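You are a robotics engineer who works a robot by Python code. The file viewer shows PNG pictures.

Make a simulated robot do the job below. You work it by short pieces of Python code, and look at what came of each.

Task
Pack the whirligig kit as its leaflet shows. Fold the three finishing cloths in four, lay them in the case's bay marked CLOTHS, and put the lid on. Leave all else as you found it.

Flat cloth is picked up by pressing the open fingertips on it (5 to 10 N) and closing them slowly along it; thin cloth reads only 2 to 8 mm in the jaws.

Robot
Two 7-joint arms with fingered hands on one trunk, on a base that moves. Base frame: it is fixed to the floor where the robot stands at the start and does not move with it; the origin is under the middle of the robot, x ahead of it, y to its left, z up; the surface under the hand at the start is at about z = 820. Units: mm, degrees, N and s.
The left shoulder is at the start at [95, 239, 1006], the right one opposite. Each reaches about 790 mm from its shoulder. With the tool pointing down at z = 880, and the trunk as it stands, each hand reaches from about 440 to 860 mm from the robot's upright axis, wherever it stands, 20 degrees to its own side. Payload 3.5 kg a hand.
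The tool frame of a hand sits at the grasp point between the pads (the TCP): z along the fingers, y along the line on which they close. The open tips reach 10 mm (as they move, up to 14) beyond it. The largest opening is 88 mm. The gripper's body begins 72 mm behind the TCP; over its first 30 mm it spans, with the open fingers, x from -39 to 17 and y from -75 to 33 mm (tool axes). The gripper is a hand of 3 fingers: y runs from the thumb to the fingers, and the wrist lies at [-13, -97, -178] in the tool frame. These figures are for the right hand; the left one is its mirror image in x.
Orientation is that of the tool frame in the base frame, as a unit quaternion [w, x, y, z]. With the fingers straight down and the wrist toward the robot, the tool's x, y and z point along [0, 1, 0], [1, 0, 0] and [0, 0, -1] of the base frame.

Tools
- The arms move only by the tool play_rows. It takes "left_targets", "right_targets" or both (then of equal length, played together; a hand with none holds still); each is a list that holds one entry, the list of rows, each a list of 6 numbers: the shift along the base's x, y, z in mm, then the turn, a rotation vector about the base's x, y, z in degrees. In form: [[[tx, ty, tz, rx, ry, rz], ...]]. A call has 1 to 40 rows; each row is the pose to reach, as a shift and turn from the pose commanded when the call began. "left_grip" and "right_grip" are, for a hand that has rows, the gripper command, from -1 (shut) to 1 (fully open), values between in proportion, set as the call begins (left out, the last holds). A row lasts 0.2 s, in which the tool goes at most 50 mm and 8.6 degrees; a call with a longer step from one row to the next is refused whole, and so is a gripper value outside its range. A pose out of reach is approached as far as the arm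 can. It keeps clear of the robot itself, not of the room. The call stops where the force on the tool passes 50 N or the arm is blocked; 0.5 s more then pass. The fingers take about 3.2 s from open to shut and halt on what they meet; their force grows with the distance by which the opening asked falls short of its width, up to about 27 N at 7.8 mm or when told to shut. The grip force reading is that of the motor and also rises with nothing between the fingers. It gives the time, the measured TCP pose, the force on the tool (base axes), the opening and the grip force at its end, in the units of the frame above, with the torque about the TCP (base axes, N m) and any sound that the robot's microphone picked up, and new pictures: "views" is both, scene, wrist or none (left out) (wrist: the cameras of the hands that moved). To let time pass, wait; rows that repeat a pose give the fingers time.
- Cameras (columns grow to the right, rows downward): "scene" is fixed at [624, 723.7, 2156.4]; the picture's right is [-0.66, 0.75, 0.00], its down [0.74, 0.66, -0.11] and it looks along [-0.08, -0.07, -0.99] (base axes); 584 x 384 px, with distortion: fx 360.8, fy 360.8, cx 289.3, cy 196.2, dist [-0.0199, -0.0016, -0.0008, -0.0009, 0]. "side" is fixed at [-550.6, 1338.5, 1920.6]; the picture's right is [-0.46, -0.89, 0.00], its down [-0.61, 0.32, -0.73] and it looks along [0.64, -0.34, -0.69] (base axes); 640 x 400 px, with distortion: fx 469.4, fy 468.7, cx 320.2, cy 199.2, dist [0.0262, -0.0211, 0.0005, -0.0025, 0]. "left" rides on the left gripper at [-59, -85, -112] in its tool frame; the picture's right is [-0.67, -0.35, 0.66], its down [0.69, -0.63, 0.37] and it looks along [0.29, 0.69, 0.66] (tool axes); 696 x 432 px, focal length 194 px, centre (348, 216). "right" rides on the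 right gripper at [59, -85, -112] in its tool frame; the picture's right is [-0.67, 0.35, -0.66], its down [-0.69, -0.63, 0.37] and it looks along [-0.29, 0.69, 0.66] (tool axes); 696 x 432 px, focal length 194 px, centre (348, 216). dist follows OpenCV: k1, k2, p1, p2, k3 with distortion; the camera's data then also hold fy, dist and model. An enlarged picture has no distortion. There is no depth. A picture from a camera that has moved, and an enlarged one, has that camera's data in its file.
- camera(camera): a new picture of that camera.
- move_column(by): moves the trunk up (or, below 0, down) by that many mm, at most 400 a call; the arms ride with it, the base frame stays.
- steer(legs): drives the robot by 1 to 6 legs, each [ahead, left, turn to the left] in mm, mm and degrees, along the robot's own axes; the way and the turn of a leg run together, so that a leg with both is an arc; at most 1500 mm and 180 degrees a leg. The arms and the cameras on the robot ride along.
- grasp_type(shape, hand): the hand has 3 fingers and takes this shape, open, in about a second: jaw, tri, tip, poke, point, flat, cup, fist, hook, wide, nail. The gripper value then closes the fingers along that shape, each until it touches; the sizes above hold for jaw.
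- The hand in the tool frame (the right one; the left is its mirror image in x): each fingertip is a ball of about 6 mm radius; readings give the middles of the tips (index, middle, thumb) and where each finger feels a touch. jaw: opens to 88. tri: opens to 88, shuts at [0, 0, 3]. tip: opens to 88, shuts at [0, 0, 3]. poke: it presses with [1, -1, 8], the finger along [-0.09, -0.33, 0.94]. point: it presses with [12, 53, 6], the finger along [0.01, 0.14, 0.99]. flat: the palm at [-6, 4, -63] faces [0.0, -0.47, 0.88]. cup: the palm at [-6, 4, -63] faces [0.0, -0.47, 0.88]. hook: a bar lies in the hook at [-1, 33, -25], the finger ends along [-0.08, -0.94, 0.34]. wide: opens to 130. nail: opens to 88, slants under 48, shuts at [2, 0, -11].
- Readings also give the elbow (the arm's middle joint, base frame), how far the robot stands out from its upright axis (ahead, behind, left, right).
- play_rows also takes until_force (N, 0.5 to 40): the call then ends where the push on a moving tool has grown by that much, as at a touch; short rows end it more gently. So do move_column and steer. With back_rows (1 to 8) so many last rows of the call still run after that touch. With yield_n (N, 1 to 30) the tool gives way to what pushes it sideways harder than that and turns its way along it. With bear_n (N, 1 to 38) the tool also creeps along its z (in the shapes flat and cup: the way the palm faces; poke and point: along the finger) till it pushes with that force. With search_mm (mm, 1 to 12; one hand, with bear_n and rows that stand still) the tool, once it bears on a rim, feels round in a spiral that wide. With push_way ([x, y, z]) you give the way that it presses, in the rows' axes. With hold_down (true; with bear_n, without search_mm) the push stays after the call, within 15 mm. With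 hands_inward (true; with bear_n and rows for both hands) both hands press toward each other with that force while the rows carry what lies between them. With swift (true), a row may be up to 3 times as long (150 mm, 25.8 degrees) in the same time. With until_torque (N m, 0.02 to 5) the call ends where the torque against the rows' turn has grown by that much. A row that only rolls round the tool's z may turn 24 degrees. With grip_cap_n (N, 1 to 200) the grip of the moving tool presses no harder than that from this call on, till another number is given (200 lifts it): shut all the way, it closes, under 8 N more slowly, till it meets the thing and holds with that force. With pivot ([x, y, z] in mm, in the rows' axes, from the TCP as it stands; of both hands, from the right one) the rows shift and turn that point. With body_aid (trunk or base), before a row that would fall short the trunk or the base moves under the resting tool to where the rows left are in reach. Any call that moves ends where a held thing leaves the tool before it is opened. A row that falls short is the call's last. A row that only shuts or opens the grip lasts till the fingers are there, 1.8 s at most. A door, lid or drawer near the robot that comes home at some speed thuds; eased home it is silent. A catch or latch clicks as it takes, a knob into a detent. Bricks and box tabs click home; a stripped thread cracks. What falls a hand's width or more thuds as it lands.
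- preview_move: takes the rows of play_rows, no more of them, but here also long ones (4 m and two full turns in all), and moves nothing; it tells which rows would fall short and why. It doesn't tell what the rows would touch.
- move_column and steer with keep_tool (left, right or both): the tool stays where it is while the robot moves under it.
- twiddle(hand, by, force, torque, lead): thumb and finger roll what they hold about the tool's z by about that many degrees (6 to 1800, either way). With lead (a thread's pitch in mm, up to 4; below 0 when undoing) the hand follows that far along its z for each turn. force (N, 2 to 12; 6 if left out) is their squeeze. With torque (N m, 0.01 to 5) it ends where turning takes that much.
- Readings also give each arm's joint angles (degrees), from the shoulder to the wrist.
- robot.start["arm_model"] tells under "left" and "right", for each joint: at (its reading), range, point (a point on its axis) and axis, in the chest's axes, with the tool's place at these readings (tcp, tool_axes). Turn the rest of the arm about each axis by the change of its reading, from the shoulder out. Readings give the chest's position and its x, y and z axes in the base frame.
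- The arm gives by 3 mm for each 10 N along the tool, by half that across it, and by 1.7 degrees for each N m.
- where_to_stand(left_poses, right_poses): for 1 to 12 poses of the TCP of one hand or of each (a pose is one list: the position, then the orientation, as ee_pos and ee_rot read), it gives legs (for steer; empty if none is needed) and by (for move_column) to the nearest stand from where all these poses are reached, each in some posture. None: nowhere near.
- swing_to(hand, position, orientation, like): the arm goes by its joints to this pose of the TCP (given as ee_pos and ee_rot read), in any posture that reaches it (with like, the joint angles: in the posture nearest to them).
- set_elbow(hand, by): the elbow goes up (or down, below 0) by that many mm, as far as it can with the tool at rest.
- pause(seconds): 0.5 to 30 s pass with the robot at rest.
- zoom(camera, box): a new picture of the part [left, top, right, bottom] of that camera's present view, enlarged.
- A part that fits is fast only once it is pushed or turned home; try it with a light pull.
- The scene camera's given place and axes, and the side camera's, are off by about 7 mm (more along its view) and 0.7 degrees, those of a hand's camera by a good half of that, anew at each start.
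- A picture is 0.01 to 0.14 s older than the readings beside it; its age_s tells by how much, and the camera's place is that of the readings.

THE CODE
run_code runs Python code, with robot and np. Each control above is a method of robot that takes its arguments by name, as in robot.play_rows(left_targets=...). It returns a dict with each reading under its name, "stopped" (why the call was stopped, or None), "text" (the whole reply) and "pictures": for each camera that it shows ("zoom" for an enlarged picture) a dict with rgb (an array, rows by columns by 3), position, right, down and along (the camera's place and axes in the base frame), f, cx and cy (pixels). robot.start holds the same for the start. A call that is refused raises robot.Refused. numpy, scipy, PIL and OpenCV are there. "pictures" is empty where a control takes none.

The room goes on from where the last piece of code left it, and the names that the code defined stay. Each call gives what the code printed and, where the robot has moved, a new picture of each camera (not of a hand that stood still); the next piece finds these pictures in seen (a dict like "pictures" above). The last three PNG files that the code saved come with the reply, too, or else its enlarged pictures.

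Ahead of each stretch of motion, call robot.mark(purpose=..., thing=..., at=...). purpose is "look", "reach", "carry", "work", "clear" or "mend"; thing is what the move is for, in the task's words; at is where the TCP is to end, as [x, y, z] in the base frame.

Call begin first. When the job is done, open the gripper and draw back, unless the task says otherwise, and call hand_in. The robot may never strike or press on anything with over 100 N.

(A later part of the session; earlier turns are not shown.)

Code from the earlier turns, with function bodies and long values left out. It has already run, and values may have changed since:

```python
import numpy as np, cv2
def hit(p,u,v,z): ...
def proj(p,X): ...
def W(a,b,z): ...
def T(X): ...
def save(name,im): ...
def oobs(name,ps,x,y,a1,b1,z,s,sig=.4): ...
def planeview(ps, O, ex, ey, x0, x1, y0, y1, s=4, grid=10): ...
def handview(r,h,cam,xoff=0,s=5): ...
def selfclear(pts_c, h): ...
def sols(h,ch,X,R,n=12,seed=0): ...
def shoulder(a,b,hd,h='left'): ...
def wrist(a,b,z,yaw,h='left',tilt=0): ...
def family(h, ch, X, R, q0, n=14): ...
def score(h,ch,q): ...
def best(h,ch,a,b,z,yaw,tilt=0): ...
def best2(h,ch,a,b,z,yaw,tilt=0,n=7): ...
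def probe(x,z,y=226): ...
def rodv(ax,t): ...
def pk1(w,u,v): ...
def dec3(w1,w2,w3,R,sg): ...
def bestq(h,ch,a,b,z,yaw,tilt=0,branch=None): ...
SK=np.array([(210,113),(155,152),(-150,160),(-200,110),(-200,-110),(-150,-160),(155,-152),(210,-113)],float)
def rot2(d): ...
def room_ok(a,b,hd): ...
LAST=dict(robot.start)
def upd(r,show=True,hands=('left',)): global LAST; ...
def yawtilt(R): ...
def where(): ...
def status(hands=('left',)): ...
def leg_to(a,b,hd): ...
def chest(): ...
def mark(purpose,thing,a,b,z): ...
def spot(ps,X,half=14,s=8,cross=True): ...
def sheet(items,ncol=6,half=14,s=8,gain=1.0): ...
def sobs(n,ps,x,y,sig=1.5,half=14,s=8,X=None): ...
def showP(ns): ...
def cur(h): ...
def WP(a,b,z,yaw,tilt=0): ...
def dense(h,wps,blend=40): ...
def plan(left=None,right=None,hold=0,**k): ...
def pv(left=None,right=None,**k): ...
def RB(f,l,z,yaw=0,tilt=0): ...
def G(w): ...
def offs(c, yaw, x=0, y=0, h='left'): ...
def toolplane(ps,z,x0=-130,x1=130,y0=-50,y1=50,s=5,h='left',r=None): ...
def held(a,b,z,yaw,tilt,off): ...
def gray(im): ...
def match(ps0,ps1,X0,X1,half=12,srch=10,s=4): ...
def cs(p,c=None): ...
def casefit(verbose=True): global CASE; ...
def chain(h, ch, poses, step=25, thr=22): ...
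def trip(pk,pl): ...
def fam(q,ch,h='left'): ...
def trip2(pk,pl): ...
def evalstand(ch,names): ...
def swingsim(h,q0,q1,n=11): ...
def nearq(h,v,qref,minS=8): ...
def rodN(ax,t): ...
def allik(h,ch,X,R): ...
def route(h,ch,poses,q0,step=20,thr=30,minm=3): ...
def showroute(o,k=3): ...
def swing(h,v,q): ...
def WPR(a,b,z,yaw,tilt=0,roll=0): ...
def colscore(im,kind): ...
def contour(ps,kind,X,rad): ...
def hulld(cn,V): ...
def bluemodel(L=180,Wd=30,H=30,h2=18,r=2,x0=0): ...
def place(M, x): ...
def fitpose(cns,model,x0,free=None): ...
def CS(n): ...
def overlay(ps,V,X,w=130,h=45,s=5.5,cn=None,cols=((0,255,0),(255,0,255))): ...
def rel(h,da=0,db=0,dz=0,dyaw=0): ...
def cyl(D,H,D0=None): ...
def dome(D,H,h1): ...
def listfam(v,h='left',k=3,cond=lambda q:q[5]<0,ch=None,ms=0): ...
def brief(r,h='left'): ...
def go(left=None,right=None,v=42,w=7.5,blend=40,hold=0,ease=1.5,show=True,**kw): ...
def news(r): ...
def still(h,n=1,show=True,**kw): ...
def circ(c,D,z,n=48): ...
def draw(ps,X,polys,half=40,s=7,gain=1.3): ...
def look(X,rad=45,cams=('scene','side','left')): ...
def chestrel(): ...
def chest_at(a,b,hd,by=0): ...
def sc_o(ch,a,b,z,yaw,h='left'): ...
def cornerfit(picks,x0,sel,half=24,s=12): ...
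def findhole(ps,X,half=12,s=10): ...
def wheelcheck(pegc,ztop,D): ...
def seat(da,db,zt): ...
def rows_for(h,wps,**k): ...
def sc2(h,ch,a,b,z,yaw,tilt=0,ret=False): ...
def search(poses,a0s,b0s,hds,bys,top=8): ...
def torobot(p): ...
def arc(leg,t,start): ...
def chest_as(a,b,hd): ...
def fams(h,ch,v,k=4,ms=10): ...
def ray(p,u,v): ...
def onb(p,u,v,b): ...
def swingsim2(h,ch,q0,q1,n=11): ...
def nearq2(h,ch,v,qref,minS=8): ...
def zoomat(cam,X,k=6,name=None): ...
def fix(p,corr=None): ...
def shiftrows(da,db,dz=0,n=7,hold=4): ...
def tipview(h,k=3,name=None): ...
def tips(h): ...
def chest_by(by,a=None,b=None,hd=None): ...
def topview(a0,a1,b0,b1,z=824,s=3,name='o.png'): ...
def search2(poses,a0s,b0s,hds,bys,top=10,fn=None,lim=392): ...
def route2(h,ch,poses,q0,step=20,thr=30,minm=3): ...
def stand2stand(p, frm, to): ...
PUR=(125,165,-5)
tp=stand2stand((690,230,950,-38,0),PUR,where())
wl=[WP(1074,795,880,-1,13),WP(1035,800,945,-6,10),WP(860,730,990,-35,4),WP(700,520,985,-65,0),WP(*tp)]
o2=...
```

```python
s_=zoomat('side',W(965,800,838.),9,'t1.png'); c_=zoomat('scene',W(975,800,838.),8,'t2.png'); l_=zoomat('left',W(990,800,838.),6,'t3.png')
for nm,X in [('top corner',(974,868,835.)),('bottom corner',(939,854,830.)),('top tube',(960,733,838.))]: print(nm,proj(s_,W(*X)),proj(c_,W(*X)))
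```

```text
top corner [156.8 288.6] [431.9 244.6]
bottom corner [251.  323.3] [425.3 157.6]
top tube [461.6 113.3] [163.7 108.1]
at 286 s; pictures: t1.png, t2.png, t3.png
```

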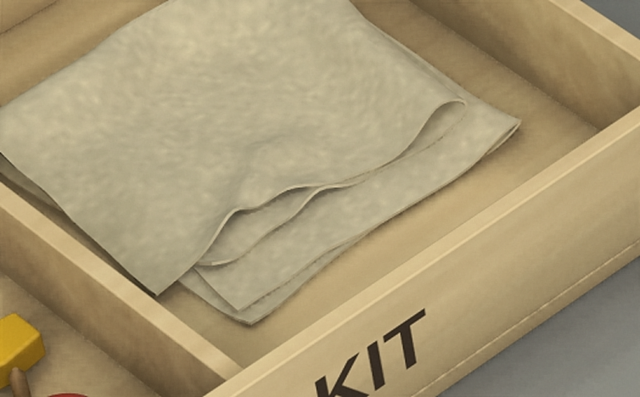

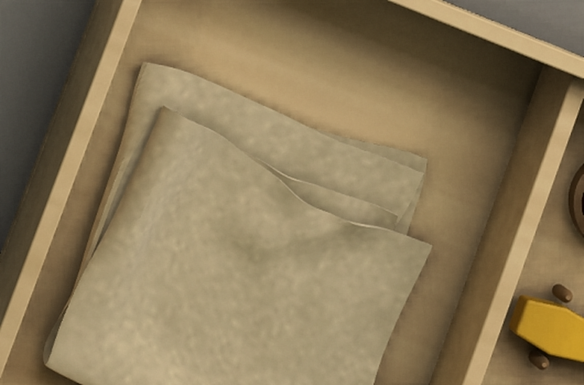

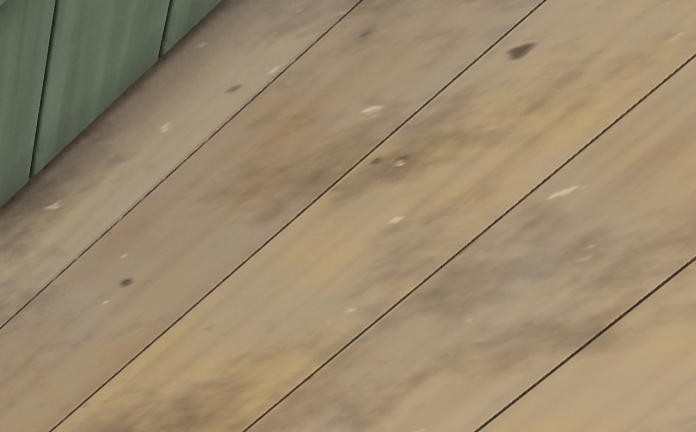

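```python
def edge3d(pa,ptsa,pb,ptsb,z0=826,z1=860):
    B=np.array(ptsb,float); Bd=np.vstack([B[i]+(B[i+1]-B[i])*np.linspace(0,1,30)[:,None] for i in range(len(B)-1)])
    for u,v in ptsa:
        zs=np.arange(z0,z1,.25); X=np.array([hit(pa,u,v,z) for z in zs]); uv=proj(pb,X)
        d=np.linalg.norm(uv[:,None]-Bd[None],axis=2).min(1); i=d.argmin(); print('  ',T(X[i]).round(1),round(d[i],1))
print('top'); edge3d(c_,[(432,244),(400,232),(370,226),(345,221),(315,207),(290,186),(270,167),(240,148),(200,122),(163,106)],s_,[(160,296),(190,270),(210,245),(233,210),(258,208),(275,195),(290,188),(320,186),(350,181),(375,170),(405,150),(425,118),(445,102),(465,100)])
print('third'); edge3d(c_,[(398,216),(370,204),(330,188),(295,179),(270,167)],s_,[(197,264),(225,263),(260,240),(295,215),(310,196),(325,187),(350,185)])
print('second'); edge3d(c_,[(423,172),(380,158),(330,139),(280,118),(220,85),(148,63)],s_,[(240,310),(280,284),(330,252),(400,215),(470,170),(520,120)])
```

```text
top
   [974.  868.8 832.2] 3.9
   [974.  853.1 833.5] 0.3
   [975.8 837.7 839.5] 0.1
   [977.5 825.6 842.2] 0.3
   [976.8 811.9 838.5] 0.3
   [972.2 798.3 838. ] 0.3
   [967.7 787.7 835.2] 0.5
   [964.8 772.6 833.2] 0.1
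   [959.  748.1 848.5] 0.2
   [958.7 731.  844.2] 0.9
third
   [967.3 848.5 838. ] 0.2
   [967.2 836.1 833.8] 0.3
   [966.9 816.6 834.2] 0.3
   [968.6 799.7 836.8] 0.3
   [967.8 788.  834. ] 0.3
second
   [945.2 854.2 833. ] 1.8
   [946.5 834.6 830.2] 0.5
   [946.7 810.6 829.5] 0.5
   [946.2 786.9 826.5] 0.2
   [941.8 755.5 829.2] 0.8
   [943.9 720.3 834. ] 0.3
at 286 s; pictures: none, as the robot has not moved
```

```python
wl=[WP(700,520,985,-62,0),WP(880,740,975,-25,2),WP(975,803,905,-2,2.5),WP(977.5,803,847,0,2.5)]
pv(wl,None,v=42)
mark('mend','beige finishing cloth',977.5,803,842)
r=go(wl,None,v=42,left_grip=G(26)); print(tips('left'))
save('t2.png',tipview('left',3)['rgb']); zoomat('side',W(975,800,840.),9,'t3.png');
```

```text
20 rows: every row is in reach
t 291.0 stopped: None base [168.4 695.9 -57. ] chest z 1131.7
  left [977.9 803.5 846.3] yaw/tilt/roll (np.float64(-0.1), 2.8, -0.0) F [-1.1 -1.2 -1.3] w 27.4 gf 0.2 q [ -3  56  36  80  57 -80  53] elbow [611. 931. 974.]
[[997.7 798.1 844.4]
 [997.3 811.9 844.3]
 [958.5 803.4 843.3]]
at 291 s; pictures: scene, left, side, t2.png, t3.png
```

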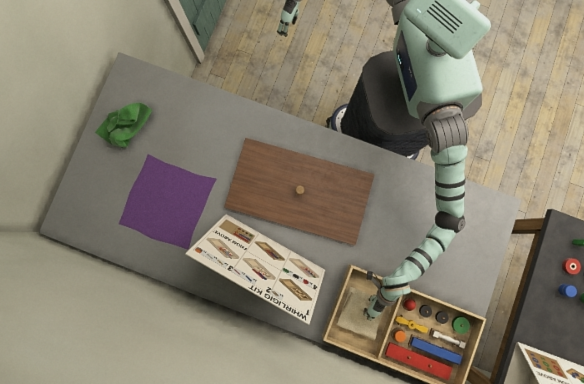

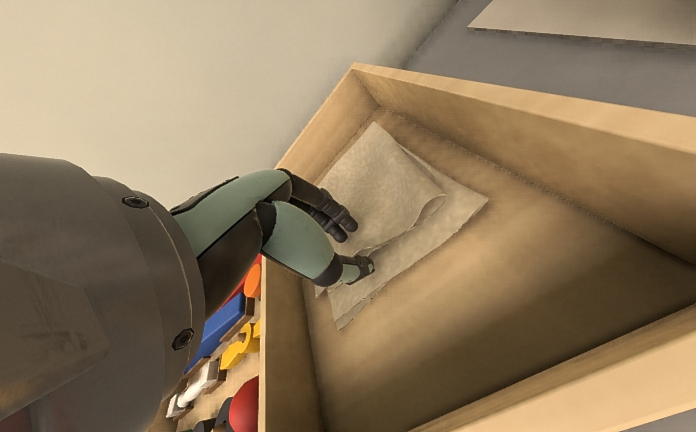

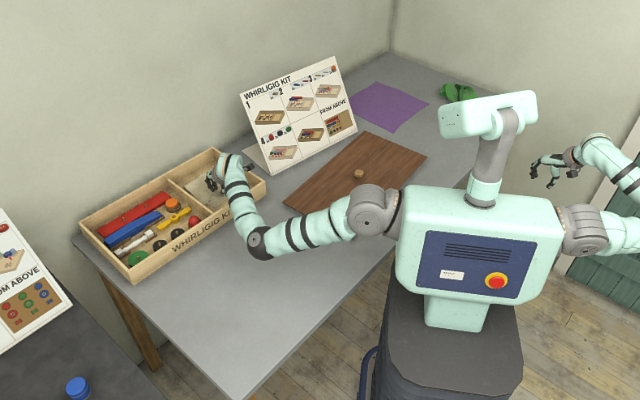

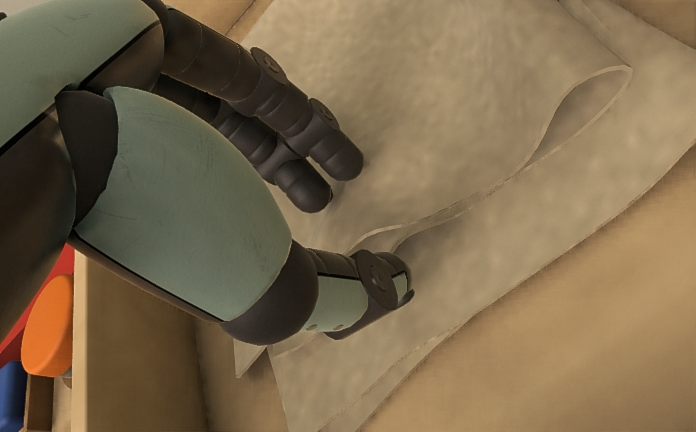

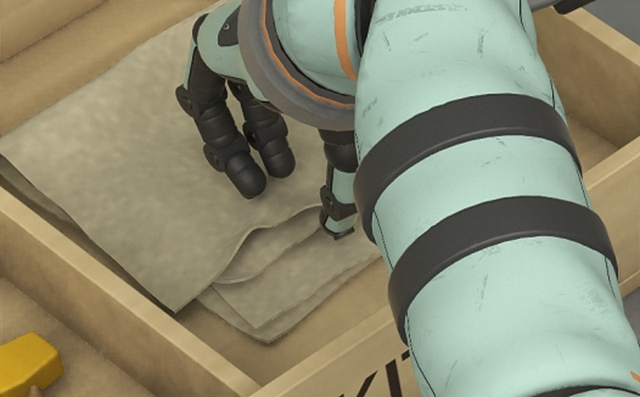

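```python
r=robot.play_rows(left_targets=shiftrows(0,0,-4,n=2,hold=2),bear_n=3); upd(r,True,['left']); print(tips('left'))
save('t1.png',tipview('left',3)['rgb'])
r=robot.play_rows(left_targets=shiftrows(16,0,0,n=5,hold=3),left_grip=-1,grip_cap_n=12); upd(r,True,['left']); print(tips('left'))
save('t2.png',tipview('left',2)['rgb']); zoomat('side',W(985,800,840.),8,'t3.png');
```

```text
t 292.3 stopped: None base [168.4 695.9 -57. ] chest z 1131.8
  left [977.  803.2 840.3] yaw/tilt/roll (np.float64(0.0), 2.8, 0.1) F [-2.7 -1.1  4.8] w 25.2 gf 0.1 q [ -2  56  36  80  56 -79  52] elbow [611. 930. 971.]
[[996.8 797.9 838.4]
 [996.3 811.7 838.4]
 [958.1 803.3 836.9]]
t 294.1 stopped: None base [168.4 695.9 -57. ] chest z 1131.7
  left [993.1 802.6 840.3] yaw/tilt/roll (np.float64(-0.1), 2.7, 0.1) F [-2.8 -2.5  1.5] w 0.0 gf 11.8 q [  1  58  34  75  56 -77  50] elbow [621. 919. 977.]
[[994.6 800.2 838.2]
 [993.4 812.7 837.4]
 [985.3 805.  836.6]]
at 294 s; pictures: scene, left, side, t1.png, t2.png, t3.png
```

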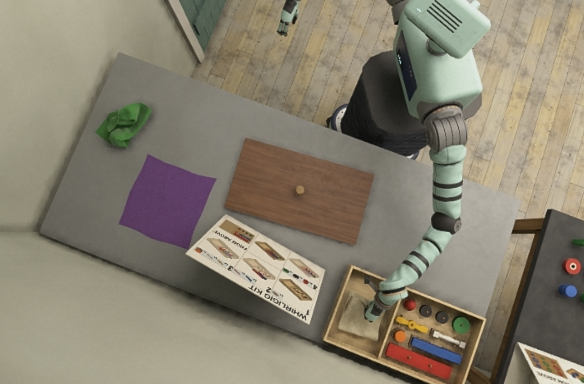

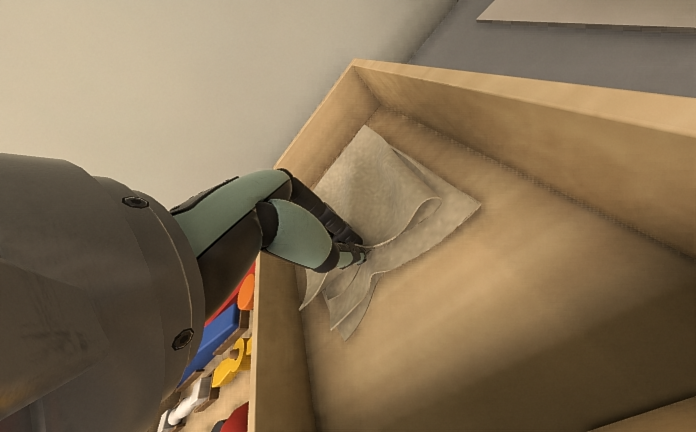

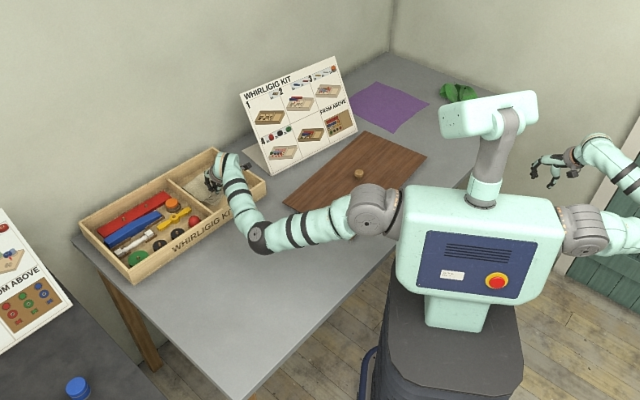

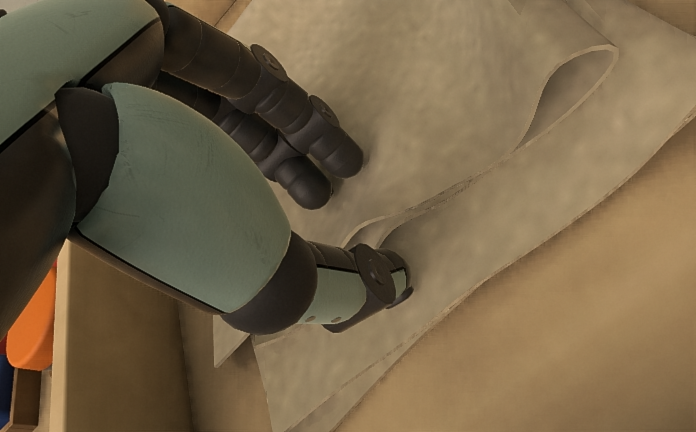

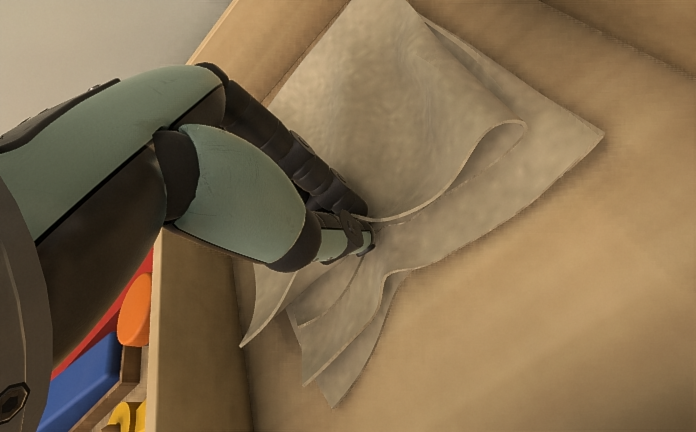

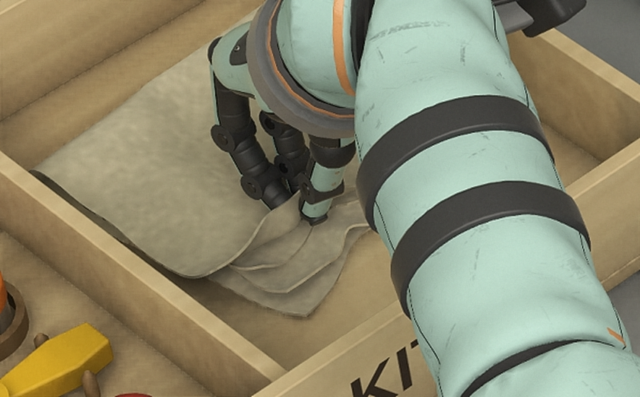

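```python
r=go([WP(993,802.6,858,0,2.7)],None,v=8)
save('t2.png',tipview('left',2)['rgb']); zoomat('side',W(985,800,845.),8,'t3.png'); topview(900,1120,690,900,832,3);
```

```text
t 295.5 stopped: None base [168.4 695.9 -57. ] chest z 1131.7
  left [993.9 802.9 855.8] yaw/tilt/roll (np.float64(-0.1), 2.6, 0.1) F [-2.4  0.2 -0.4] w 0.0 gf 12.1 q [  0  59  35  76  58 -80  51] elbow [623. 921. 983.]
at 296 s; pictures: scene, left, side, t2.png, t3.png, o.png
```

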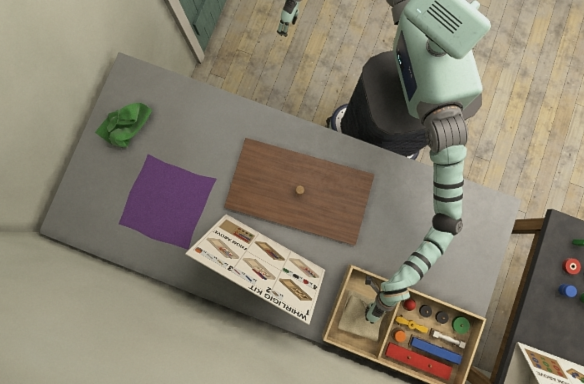

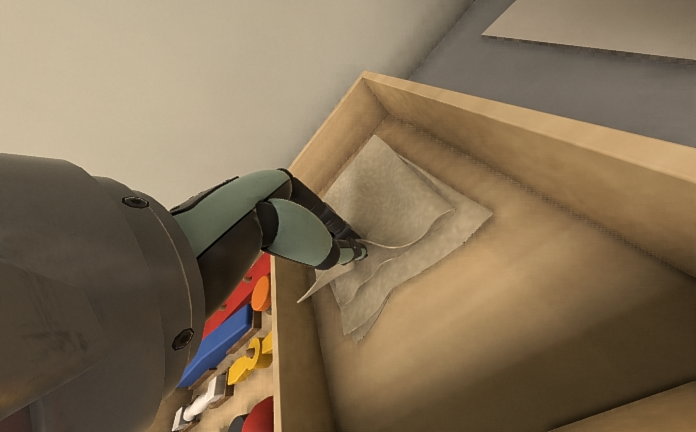

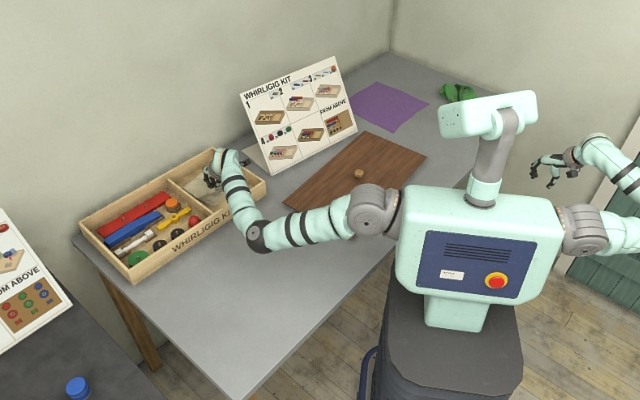

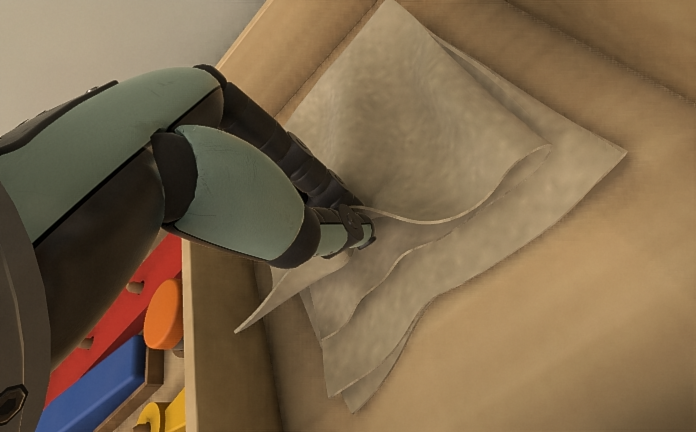

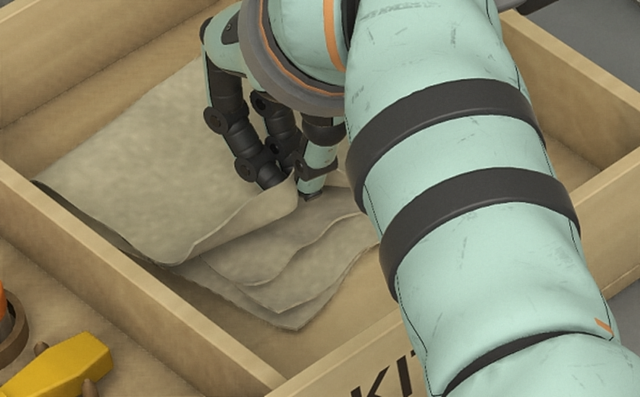

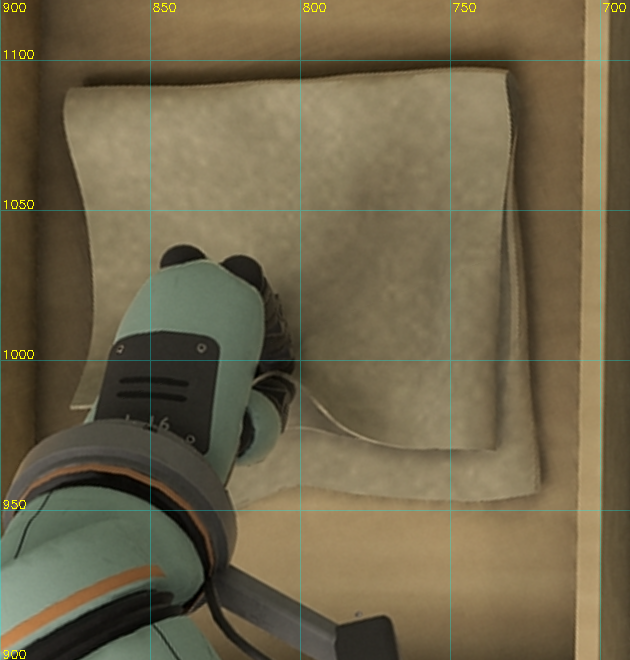

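```python
r=go([WP(984,802,868,0,2.7),WP(968,801,856,0,2.7)],None,v=8,blend=6)
save('t2.png',tipview('left',2)['rgb']); zoomat('side',W(975,800,845.),8,'t3.png'); topview(900,1120,690,900,832,3);
```

```text
t 297.4 stopped: None base [168.4 695.9 -57. ] chest z 1131.7
  left [967.3 801.8 856.5] yaw/tilt/roll (np.float64(-0.1), 2.7, 0.1) F [-1.5 -0.2 -0.7] w 0.0 gf 12.1 q [ -4  56  37  84  58 -84  56] elbow [607. 937. 974.]
at 297 s; pictures: scene, left, side, t2.png, t3.png, o.png
```

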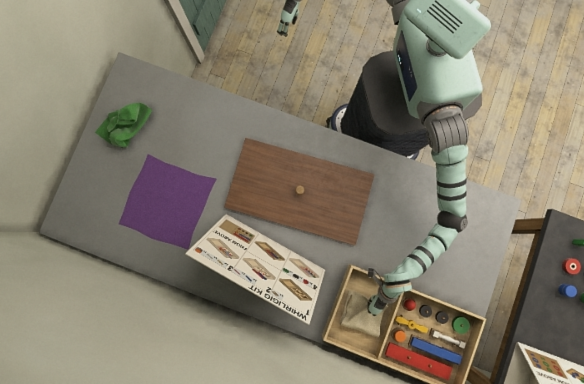

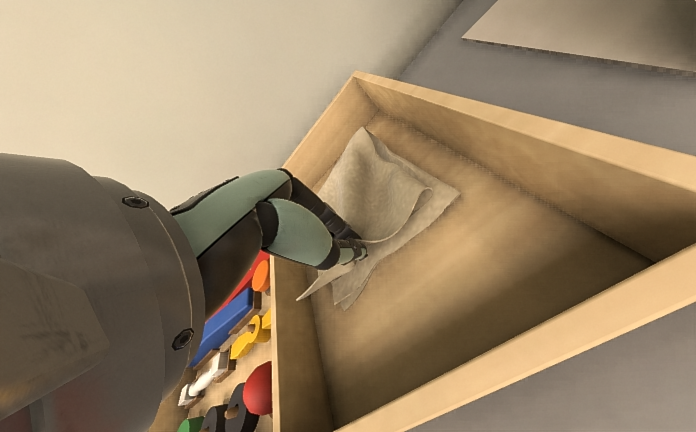

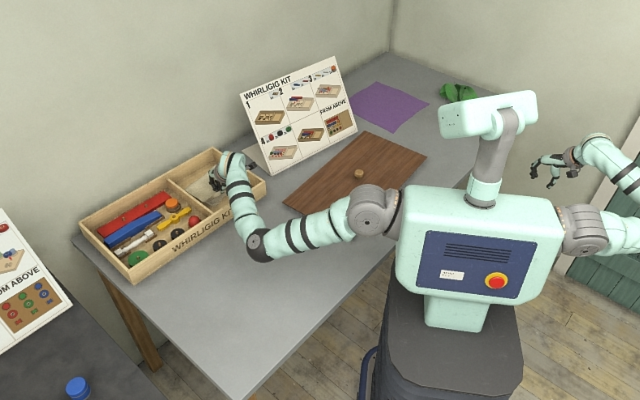

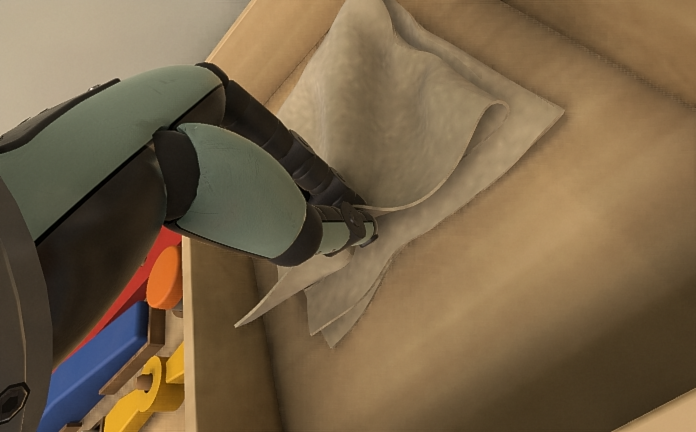

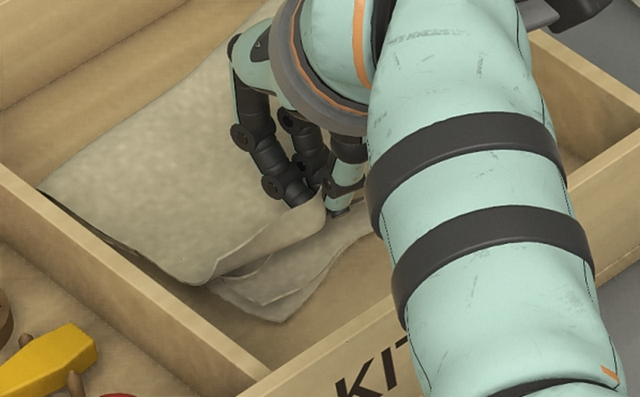

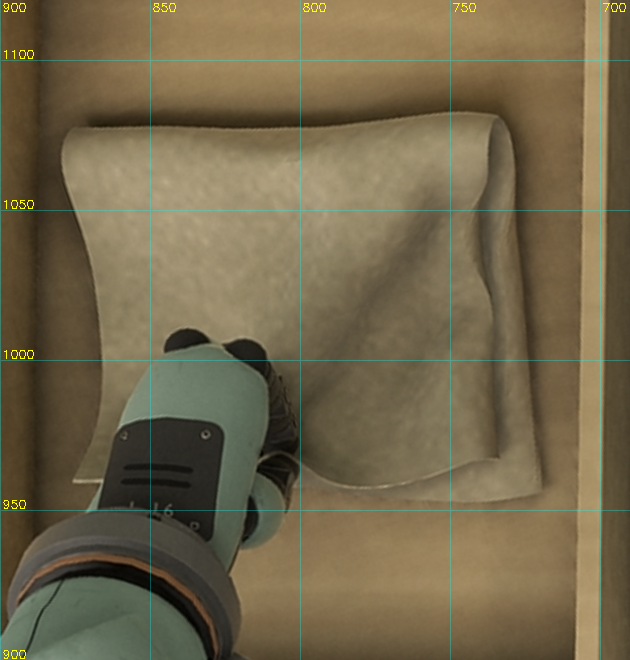

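```python
r=go([WP(965,801.5,848,0,2.7)],None,v=8)
mark('clear','beige finishing cloth',*tp[:3])
still('left',4,left_grip=G(30))
wl=[WP(962,801,880,0,2.7),WP(940,790,945,-8,2),WP(840,700,985,-38,0),WP(700,520,985,-65,0),WP(*tp)]
r=go(wl,None,v=42)
topview(860,1160,670,920,832,3); zoomat('side',W(1010,793,840.),6,'t3.png');
```

```text
t 298.3 stopped: None base [168.4 695.9 -57. ] chest z 1131.7
  left [965.4 801.5 847.8] yaw/tilt/roll (np.float64(-0.1), 2.6, 0.1) F [-0.2 -1.2  0.7] w 0.0 gf 11.8 q [ -4  56  37  84  57 -82  55] elbow [604. 937. 971.]
t 300.1 stopped: None base [168.4 695.9 -57. ] chest z 1131.7
  left [965.4 801.6 847.9] yaw/tilt/roll (np.float64(0.0), 2.7, 0.1) F [-0.3 -1.2  0.5] w 31.1 gf 0.1 q [ -4  56  37  84  57 -82  55] elbow [604. 937. 971.]
t 305.3 stopped: None base [168.4 695.9 -57. ] chest z 1130.9
  left [567.1 289.4 950.1] yaw/tilt/roll (np.float64(-89.8), -0.2, -0.1) F [-0.2 -2.  -1.4] w 31.1 gf 0.0 q [ 60  42 -32 103  84 -98  51] elbow [ 657.  639. 1015.]
at 305 s; pictures: scene, left, side, o.png, t3.png
```

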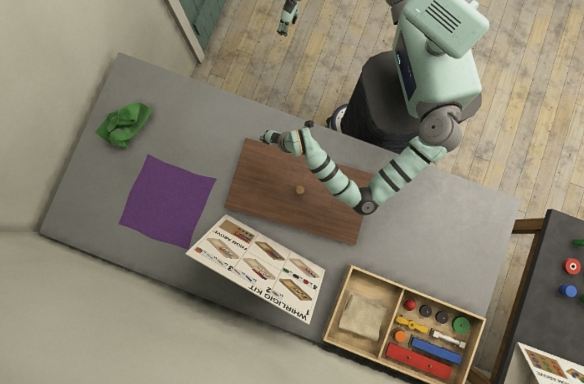

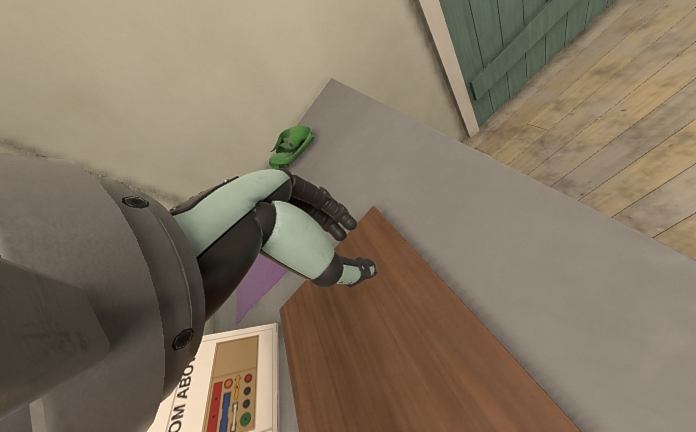

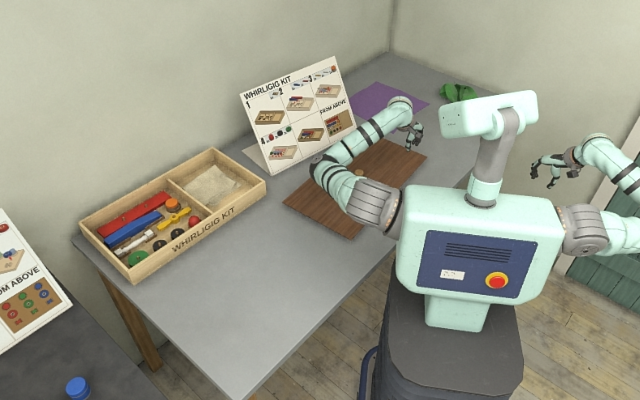

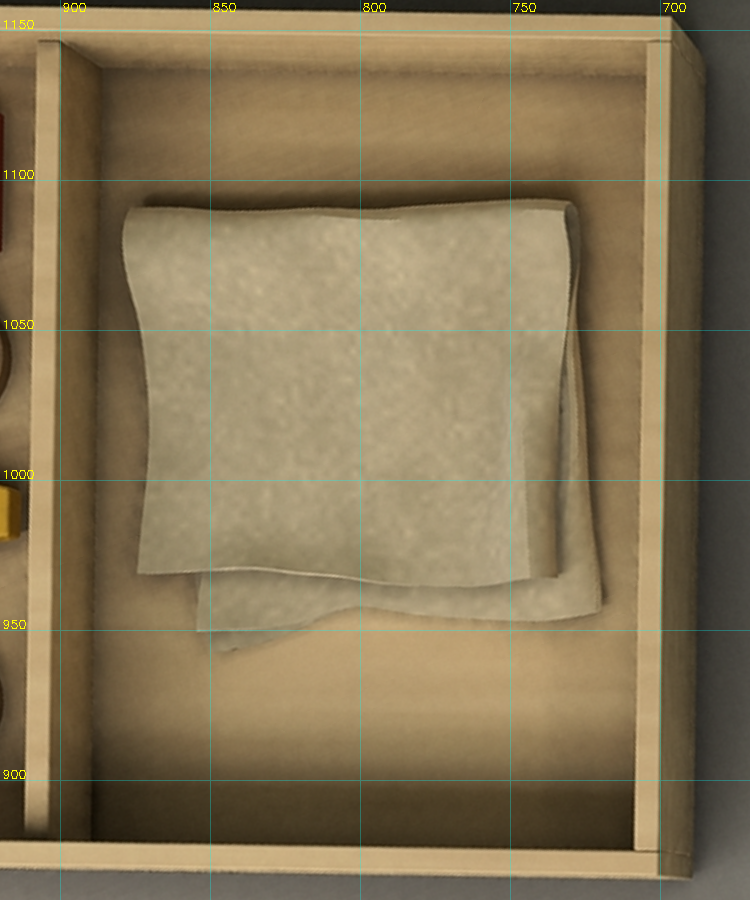

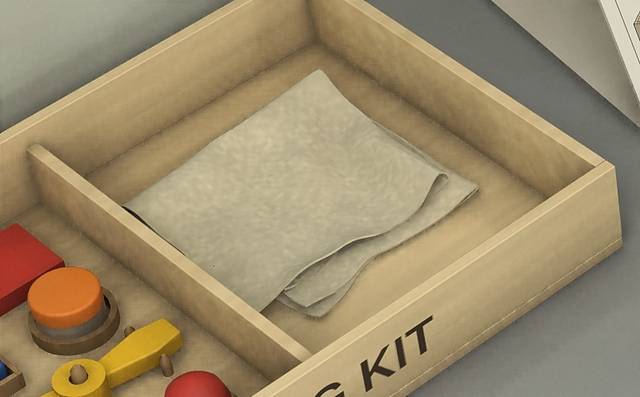

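```python
leg=leg_to(130,158,-4); print(leg)
for t in np.linspace(0,1,6):
    c_,h=arc(leg,t,where()); print(c_.round(),round(h),'front',round((SK@rot2(h).T)[:,0].max()+c_[0]),[np.round(stand2stand((*T(LAST[k]),0),where(),(*c_,h))[:2]) for k in('left_ee_pos','left_elbow','right_ee_pos','right_elbow')])
mark('reach','purple finishing cloth',690,230,950)
r=robot.steer(legs=[leg]); upd(r,True,['left','right']); news(r)
topview(720,1060,-200,150,821.6,2.5);
```

```text
[248.68361847367794, -500.6554209139003, 53.0]
[168. 696.] -57 front 380 [array([567., 289.]), array([657., 639.]), array([166., 189.]), array([-196.,  289.])]
[121. 595.] -46 front 347 [array([587., 269.]), array([612., 629.]), array([212.,  96.]), array([-163.,  128.])]
[ 92. 487.] -36 front 329 [array([611., 252.]), array([569., 611.]), array([274.,  13.]), array([-100.,  -24.])]
[ 84. 376.] -25 front 323 [array([638., 240.]), array([530., 585.]), array([350., -57.]), array([ -11., -162.])]
[ 97. 265.] -15 front 329 [array([666., 233.]), array([496., 552.]), array([ 437., -112.]), array([ 102., -282.])]
[130. 158.] -4 front 347 [array([695., 232.]), array([469., 514.]), array([ 534., -149.]), array([ 236., -378.])]
t 308.6 stopped: None base [132.2 159.6  -3.5] chest z 1131.0
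  left [696.5 241.7 950.5] yaw/tilt/roll (np.float64(-36.2), -0.1, -0.2) F [ 0.6 -0.1 -1.7] w 31.1 gf 0.2 q [ 60  43 -32 103  84 -98  51] elbow [ 469.  521. 1015.]
  right [ 540.1 -141.5  966.1] yaw/tilt/roll (np.float64(38.5), 0.0, 0.0) F [-0.3 -1.2  1.1] w 39.5 gf 0.1 q [ 24  77  -3 127 108 -82  27] elbow [ 245. -375. 1069.]
  >> {'cut short': 'leg 1'}
at 309 s; pictures: scene, right, left, side, o.png
```

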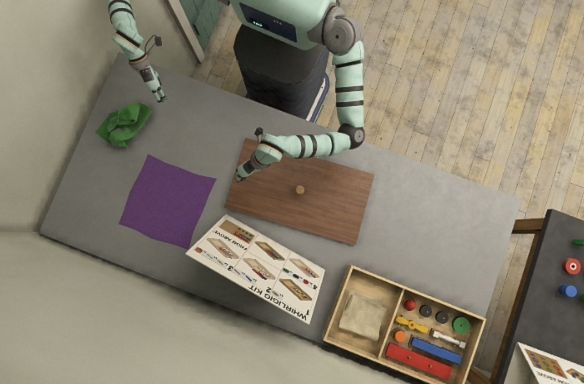

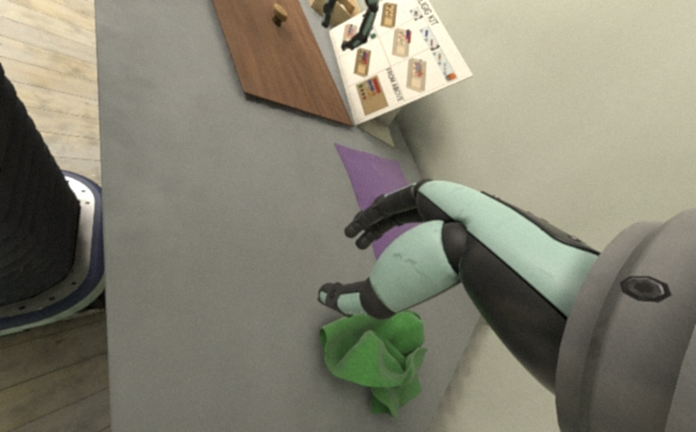

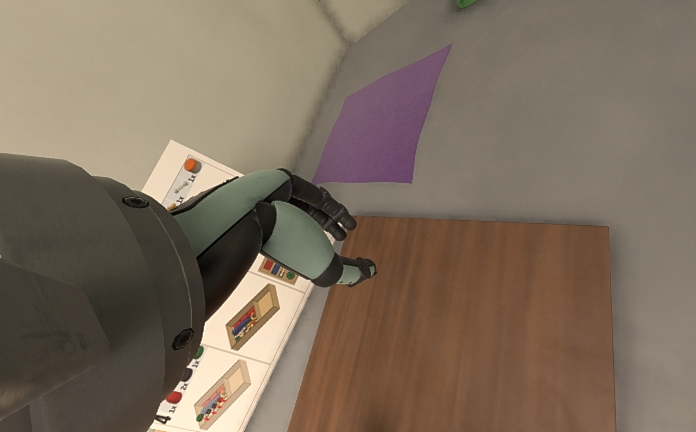

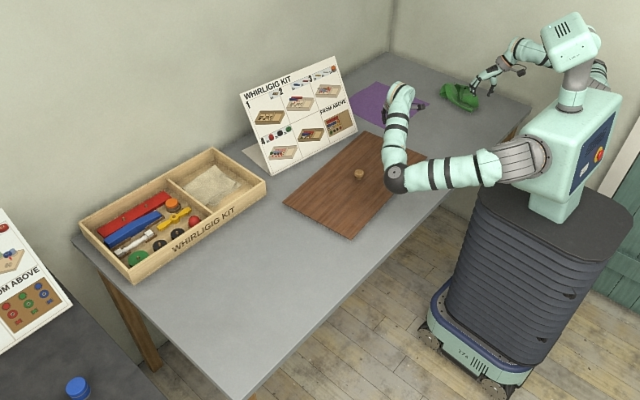

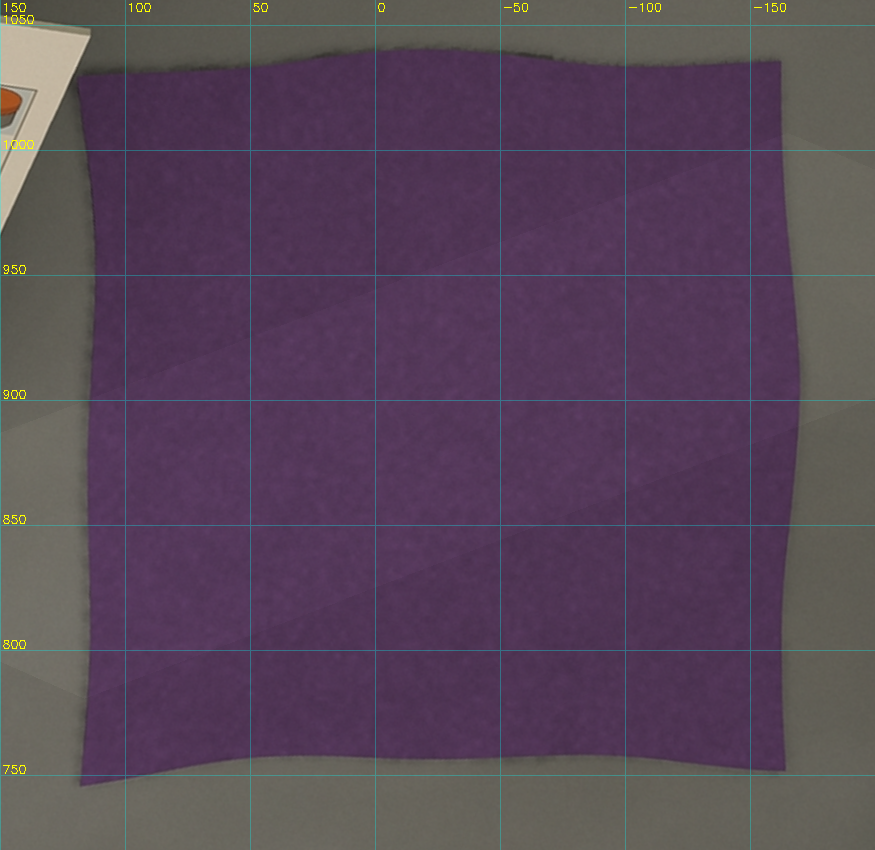

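```python
print(r['text'])
ch=chest()
Lp=[(765,97,829,-40,0),(765,87,829,-40,0),(700,95,880,-40,0),(480,112,925,-42,0),(545,112,935,-32,-5),(635,112,850,-20,-25)]
Rp=[(771,-143,829,40,0),(771,-133,829,40,0),(706,-125,880,40,0),(486,-108,925,42,0),(550,-108,935,32,-5),(640,-108,850,20,-25)]
o=route2('left',ch,[(696.5,241.7,950.5,-36,0)]+Lp,LAST['left_joint angles']); showroute(o,5)
o=route2('right',ch,[(540,-141.5,966,38.5,0)]+Rp,LAST['right_joint angles']); showroute(o,5)
```

```text
time: 308.6
left_ee_pos: [562.8, 476.2, 950.5]
left_ee_rot: [0.0, 0.794, 0.608, -0.002]
left_force: [0.6, 0.1, -1.7]
left_ft_torque: [-0.09, -0.21, 0.02]
left_grip_width: 31.1
left_grip_force: 0.2
left_shape: jaw
left_fingertips: [[-5.1, 21.2, 3.0], [9.2, 21.6, 3.5], [0.4, -22.4, 2.3]]
left_joint angles: [60.2, 42.6, -31.8, 103.2, 84.4, -98.2, 51.2]
left_elbow: [250.0, 655.0, 1015.0]
right_ee_pos: [554.8, 62.4, 966.1]
right_ee_rot: [0.0, 0.262, 0.965, 0.0]
right_force: [0.1, -1.2, 1.1]
right_ft_torque: [0.16, 0.06, -0.01]
right_grip_width: 39.5
right_grip_force: 0.1
right_shape: jaw
right_fingertips: [[4.8, 26.9, 2.7], [-8.8, 26.1, 2.8], [-0.6, -26.7, 3.2]]
right_joint angles: [24.3, 77.3, -3.3, 126.9, 107.7, -81.6, 27.1]
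right_elbow: [364.0, -262.0, 1069.0]
trunk travel left (down, up): [-209.0, 246.0]
robot x, y, heading: [65.9, 196.5, 17.6]
stands out: [610.0, 260.0, 460.0, 600.0]
chest position: [85.3, 202.2, 1131.0]
chest axes: [[0.9407, 0.2981, -0.1619], [-0.3022, 0.9532, -0.0006], [0.1542, 0.0495, 0.9868]]
stops so far: 1
cut short: leg 1
   [696. 242. 950. -36.   0.] [ 61.  44. -34. 103.  84. -96.  51.] [ 469.  524. 1021.]
   [731. 169. 890. -38.   0.] [ 65.  31. -42.  86.  73. -84.  43.] [ 487.  458. 1004.]
   [765.  97. 829. -40.   0.] [ 71.  17. -47.  59.  66. -67.  30.] [ 496.  373. 1005.]
   [700.  95. 880. -40.   0.] [ 67.  23. -46.  85.  67. -85.  50.] [492. 410. 998.]
   [600. 103. 900. -41.   0.] [  61.   26.  -47.  110.   70. -102.   70.] [477. 438. 977.]
   [500. 110. 921. -42.   0.] [  59.   26.  -50.  130.   78. -122.   93.] [470. 437. 965.]
   [560. 112. 921. -30.  -8.] [  65.   23.  -47.  115.   87. -128.   98.] [486. 417. 988.]
   [635. 112. 850. -20. -25.] [  69.   17.  -48.   80.   87. -117.   85.] [494. 377. 999.]
   [635. 112. 850. -20. -25.] [  69.   17.  -48.   80.   87. -117.   85.] [494. 377. 999.]
  lowest elbow 964
   [ 540. -142.  966.   38.    0.] [ 25.  76.  -4. 127. 107. -83.  27.] [ 249. -375. 1064.]
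   [ 629. -142.  913.   39.    0.] [ 38.  60. -16. 107.  99. -86.  17.] [ 314. -333. 1008.]
   [ 718. -143.  861.   40.    0.] [ 51.  51. -29.  80.  96. -76.   0.] [ 376. -289. 1006.]
   [ 755. -131.  842.   40.    0.] [ 53.  39. -19.  66.  88. -82.  -7.] [ 406. -237.  982.]
   [ 666. -122.  888.   40.    0.] [ 40.  45. -11.  97.  92. -96.  13.] [ 348. -279.  959.]
   [ 566. -114.  909.   41.    0.] [  26.   48.   -2.  122.   98. -105.   27.] [ 283. -304.  942.]
   [ 507. -108.  928.   39.   -2.] [  21.   50.    4.  135.  104. -113.   41.] [ 256. -314.  941.]
   [ 595. -108.  892.   26.  -15.] [  39.   43.  -13.  112.   97. -125.   54.] [ 345. -273.  950.]
   [ 640. -108.  850.   20.  -25.] [  48.   37.  -20.   92.   92. -126.   54.] [ 386. -238.  957.]
  lowest elbow 936
at 309 s; pictures: none, as the robot has not moved
```

```python
wl=[WP(755,125,885,-41),WP(769.2,96,862,-42),WP(769.2,96,834.5,-42)]
wr=[WP(740,-142,895,41),WP(775.2,-142,862,42),WP(775.2,-142,834.5,42)]
pv(wl,wr,v=30,blend=15)
mark('reach','purple finishing cloth',769,96,830)
r=go(wl,wr,v=30,blend=15,left_grip=G(32),right_grip=G(32))
print(tips('left'),tips('right'))
a_=tipview('left',4); b_=tipview('right',4); save('tips.png',np.vstack([a_['rgb'],b_['rgb']]))
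```

```text
12 rows: every row is in reach
t 312.0 stopped: None base [132.1 159.9  -3.5] chest z 1130.7
  left [770.7  94.3 834.1] yaw/tilt/roll (np.float64(-42.0), -0.2, -0.0) F [-0.1 -1.3 -1.1] w 32.8 gf 0.0 q [ 70  14 -41  58  64 -71  26] elbow [ 493.  365. 1000.]
  right [ 776.3 -142.2  833.5] yaw/tilt/roll (np.float64(41.8), -0.1, 0.3) F [ 1.  -0.3 -1.4] w 32.2 gf 0.1 q [ 59  39 -24  56  93 -78 -16] elbow [ 422. -231. 1003.]
[[783.9  76.1 830.6]
 [793.1  86.3 830.6]
 [753.9 110.1 831.9]] [[ 789.6 -123.5  830.3]
 [ 798.8 -134.4  830.5]
 [ 759.4 -157.5  831.4]]
at 312 s; pictures: scene, right, left, side, tips.png
```

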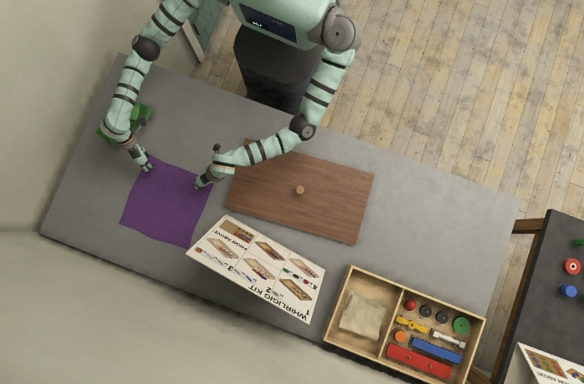

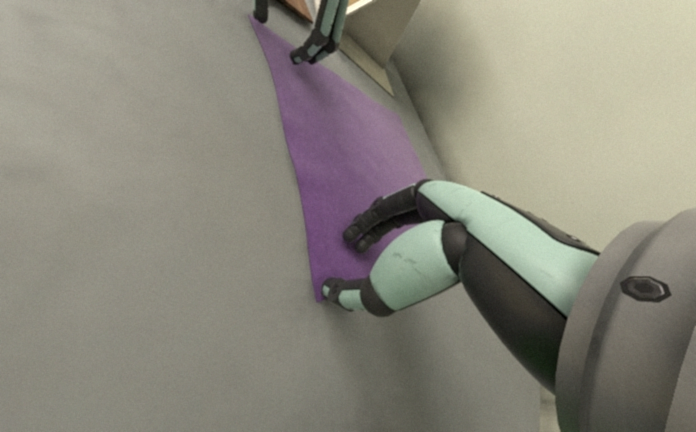

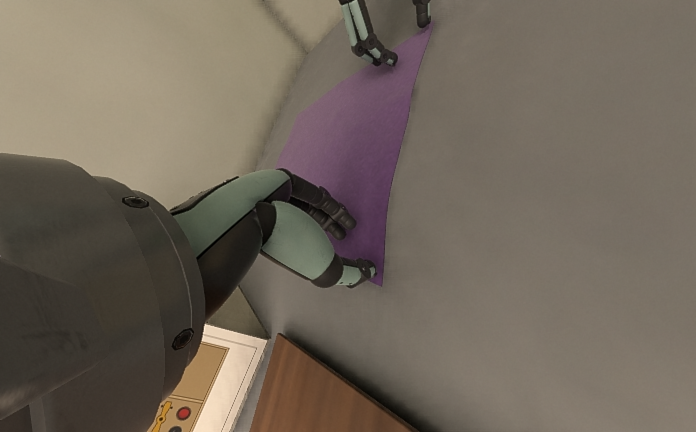

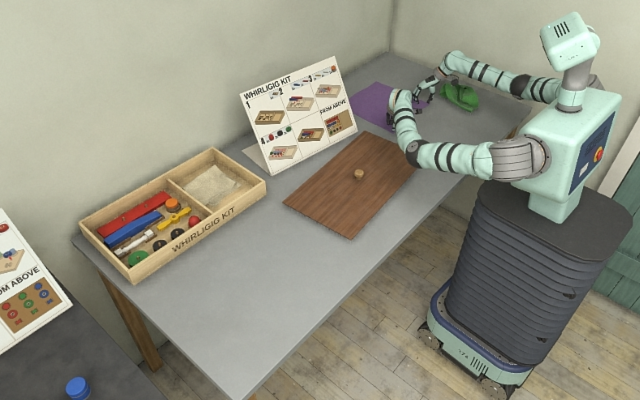

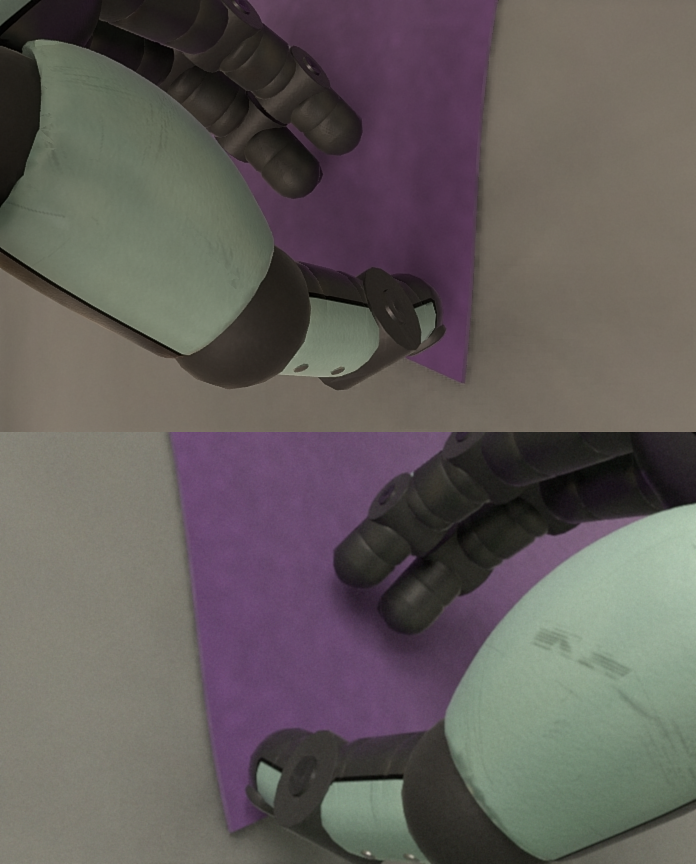

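```python
mark('work','purple finishing cloth',770,82,830)
still(['left','right'],3,bear_n=7)
r=robot.play_rows(left_targets=shiftrows(0,-13,n=5,hold=3),right_targets=shiftrows(0,13,n=5,hold=3),left_grip=-1,right_grip=-1,bear_n=7,grip_cap_n=13); upd(r,True,['left','right']); news(r)
print(r['left_fingertips'],r['right_fingertips'])
a_=tipview('left',3.5); b_=tipview('right',3.5); save('tips.png',np.vstack([a_['rgb'],b_['rgb']]))
topview(700,1060,-200,150,821.6,2);
```

```text
t 312.9 stopped: None base [132.1 159.9  -3.5] chest z 1131.1
  left [769.5  94.5 830.4] yaw/tilt/roll (np.float64(-42.0), 0.1, 0.1) F [ 0.6 -0.   7.5] w 33.3 gf 0.1 q [ 69  14 -41  57  64 -70  25] elbow [493. 363. 998.]
  right [ 775.6 -141.2  829.9] yaw/tilt/roll (np.float64(41.8), 0.1, 0.1) F [ 1.7 -1.1  6.8] w 32.2 gf 0.1 q [ 59  39 -24  55  93 -77 -17] elbow [ 423. -229. 1001.]
t 315.0 stopped: None base [132.1 159.9  -3.5] chest z 1130.7
  left [770.1  81.3 829.9] yaw/tilt/roll (np.float64(-42.0), -0.1, 0.1) F [ 0.3 -0.6  4.3] w 0.0 gf 12.7 q [ 71  12 -42  54  63 -69  25] elbow [ 493.  350. 1002.]
  right [ 777.  -127.9  830.5] yaw/tilt/roll (np.float64(41.7), -0.0, 0.1) F [-0.8 -0.8  9.2] w 0.0 gf 13.0 q [ 59  38 -25  56  92 -77 -15] elbow [ 424. -225. 1000.]
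[[-6.5, -1.3, 2.4], [9.0, -0.2, 2.2], [0.7, -1.0, 1.4]] [[4.6, 0.4, 3.4], [-9.9, 0.9, 3.8], [-1.2, -10.5, 3.3]]
at 316 s; pictures: scene, right, left, side, tips.png, o.png
```

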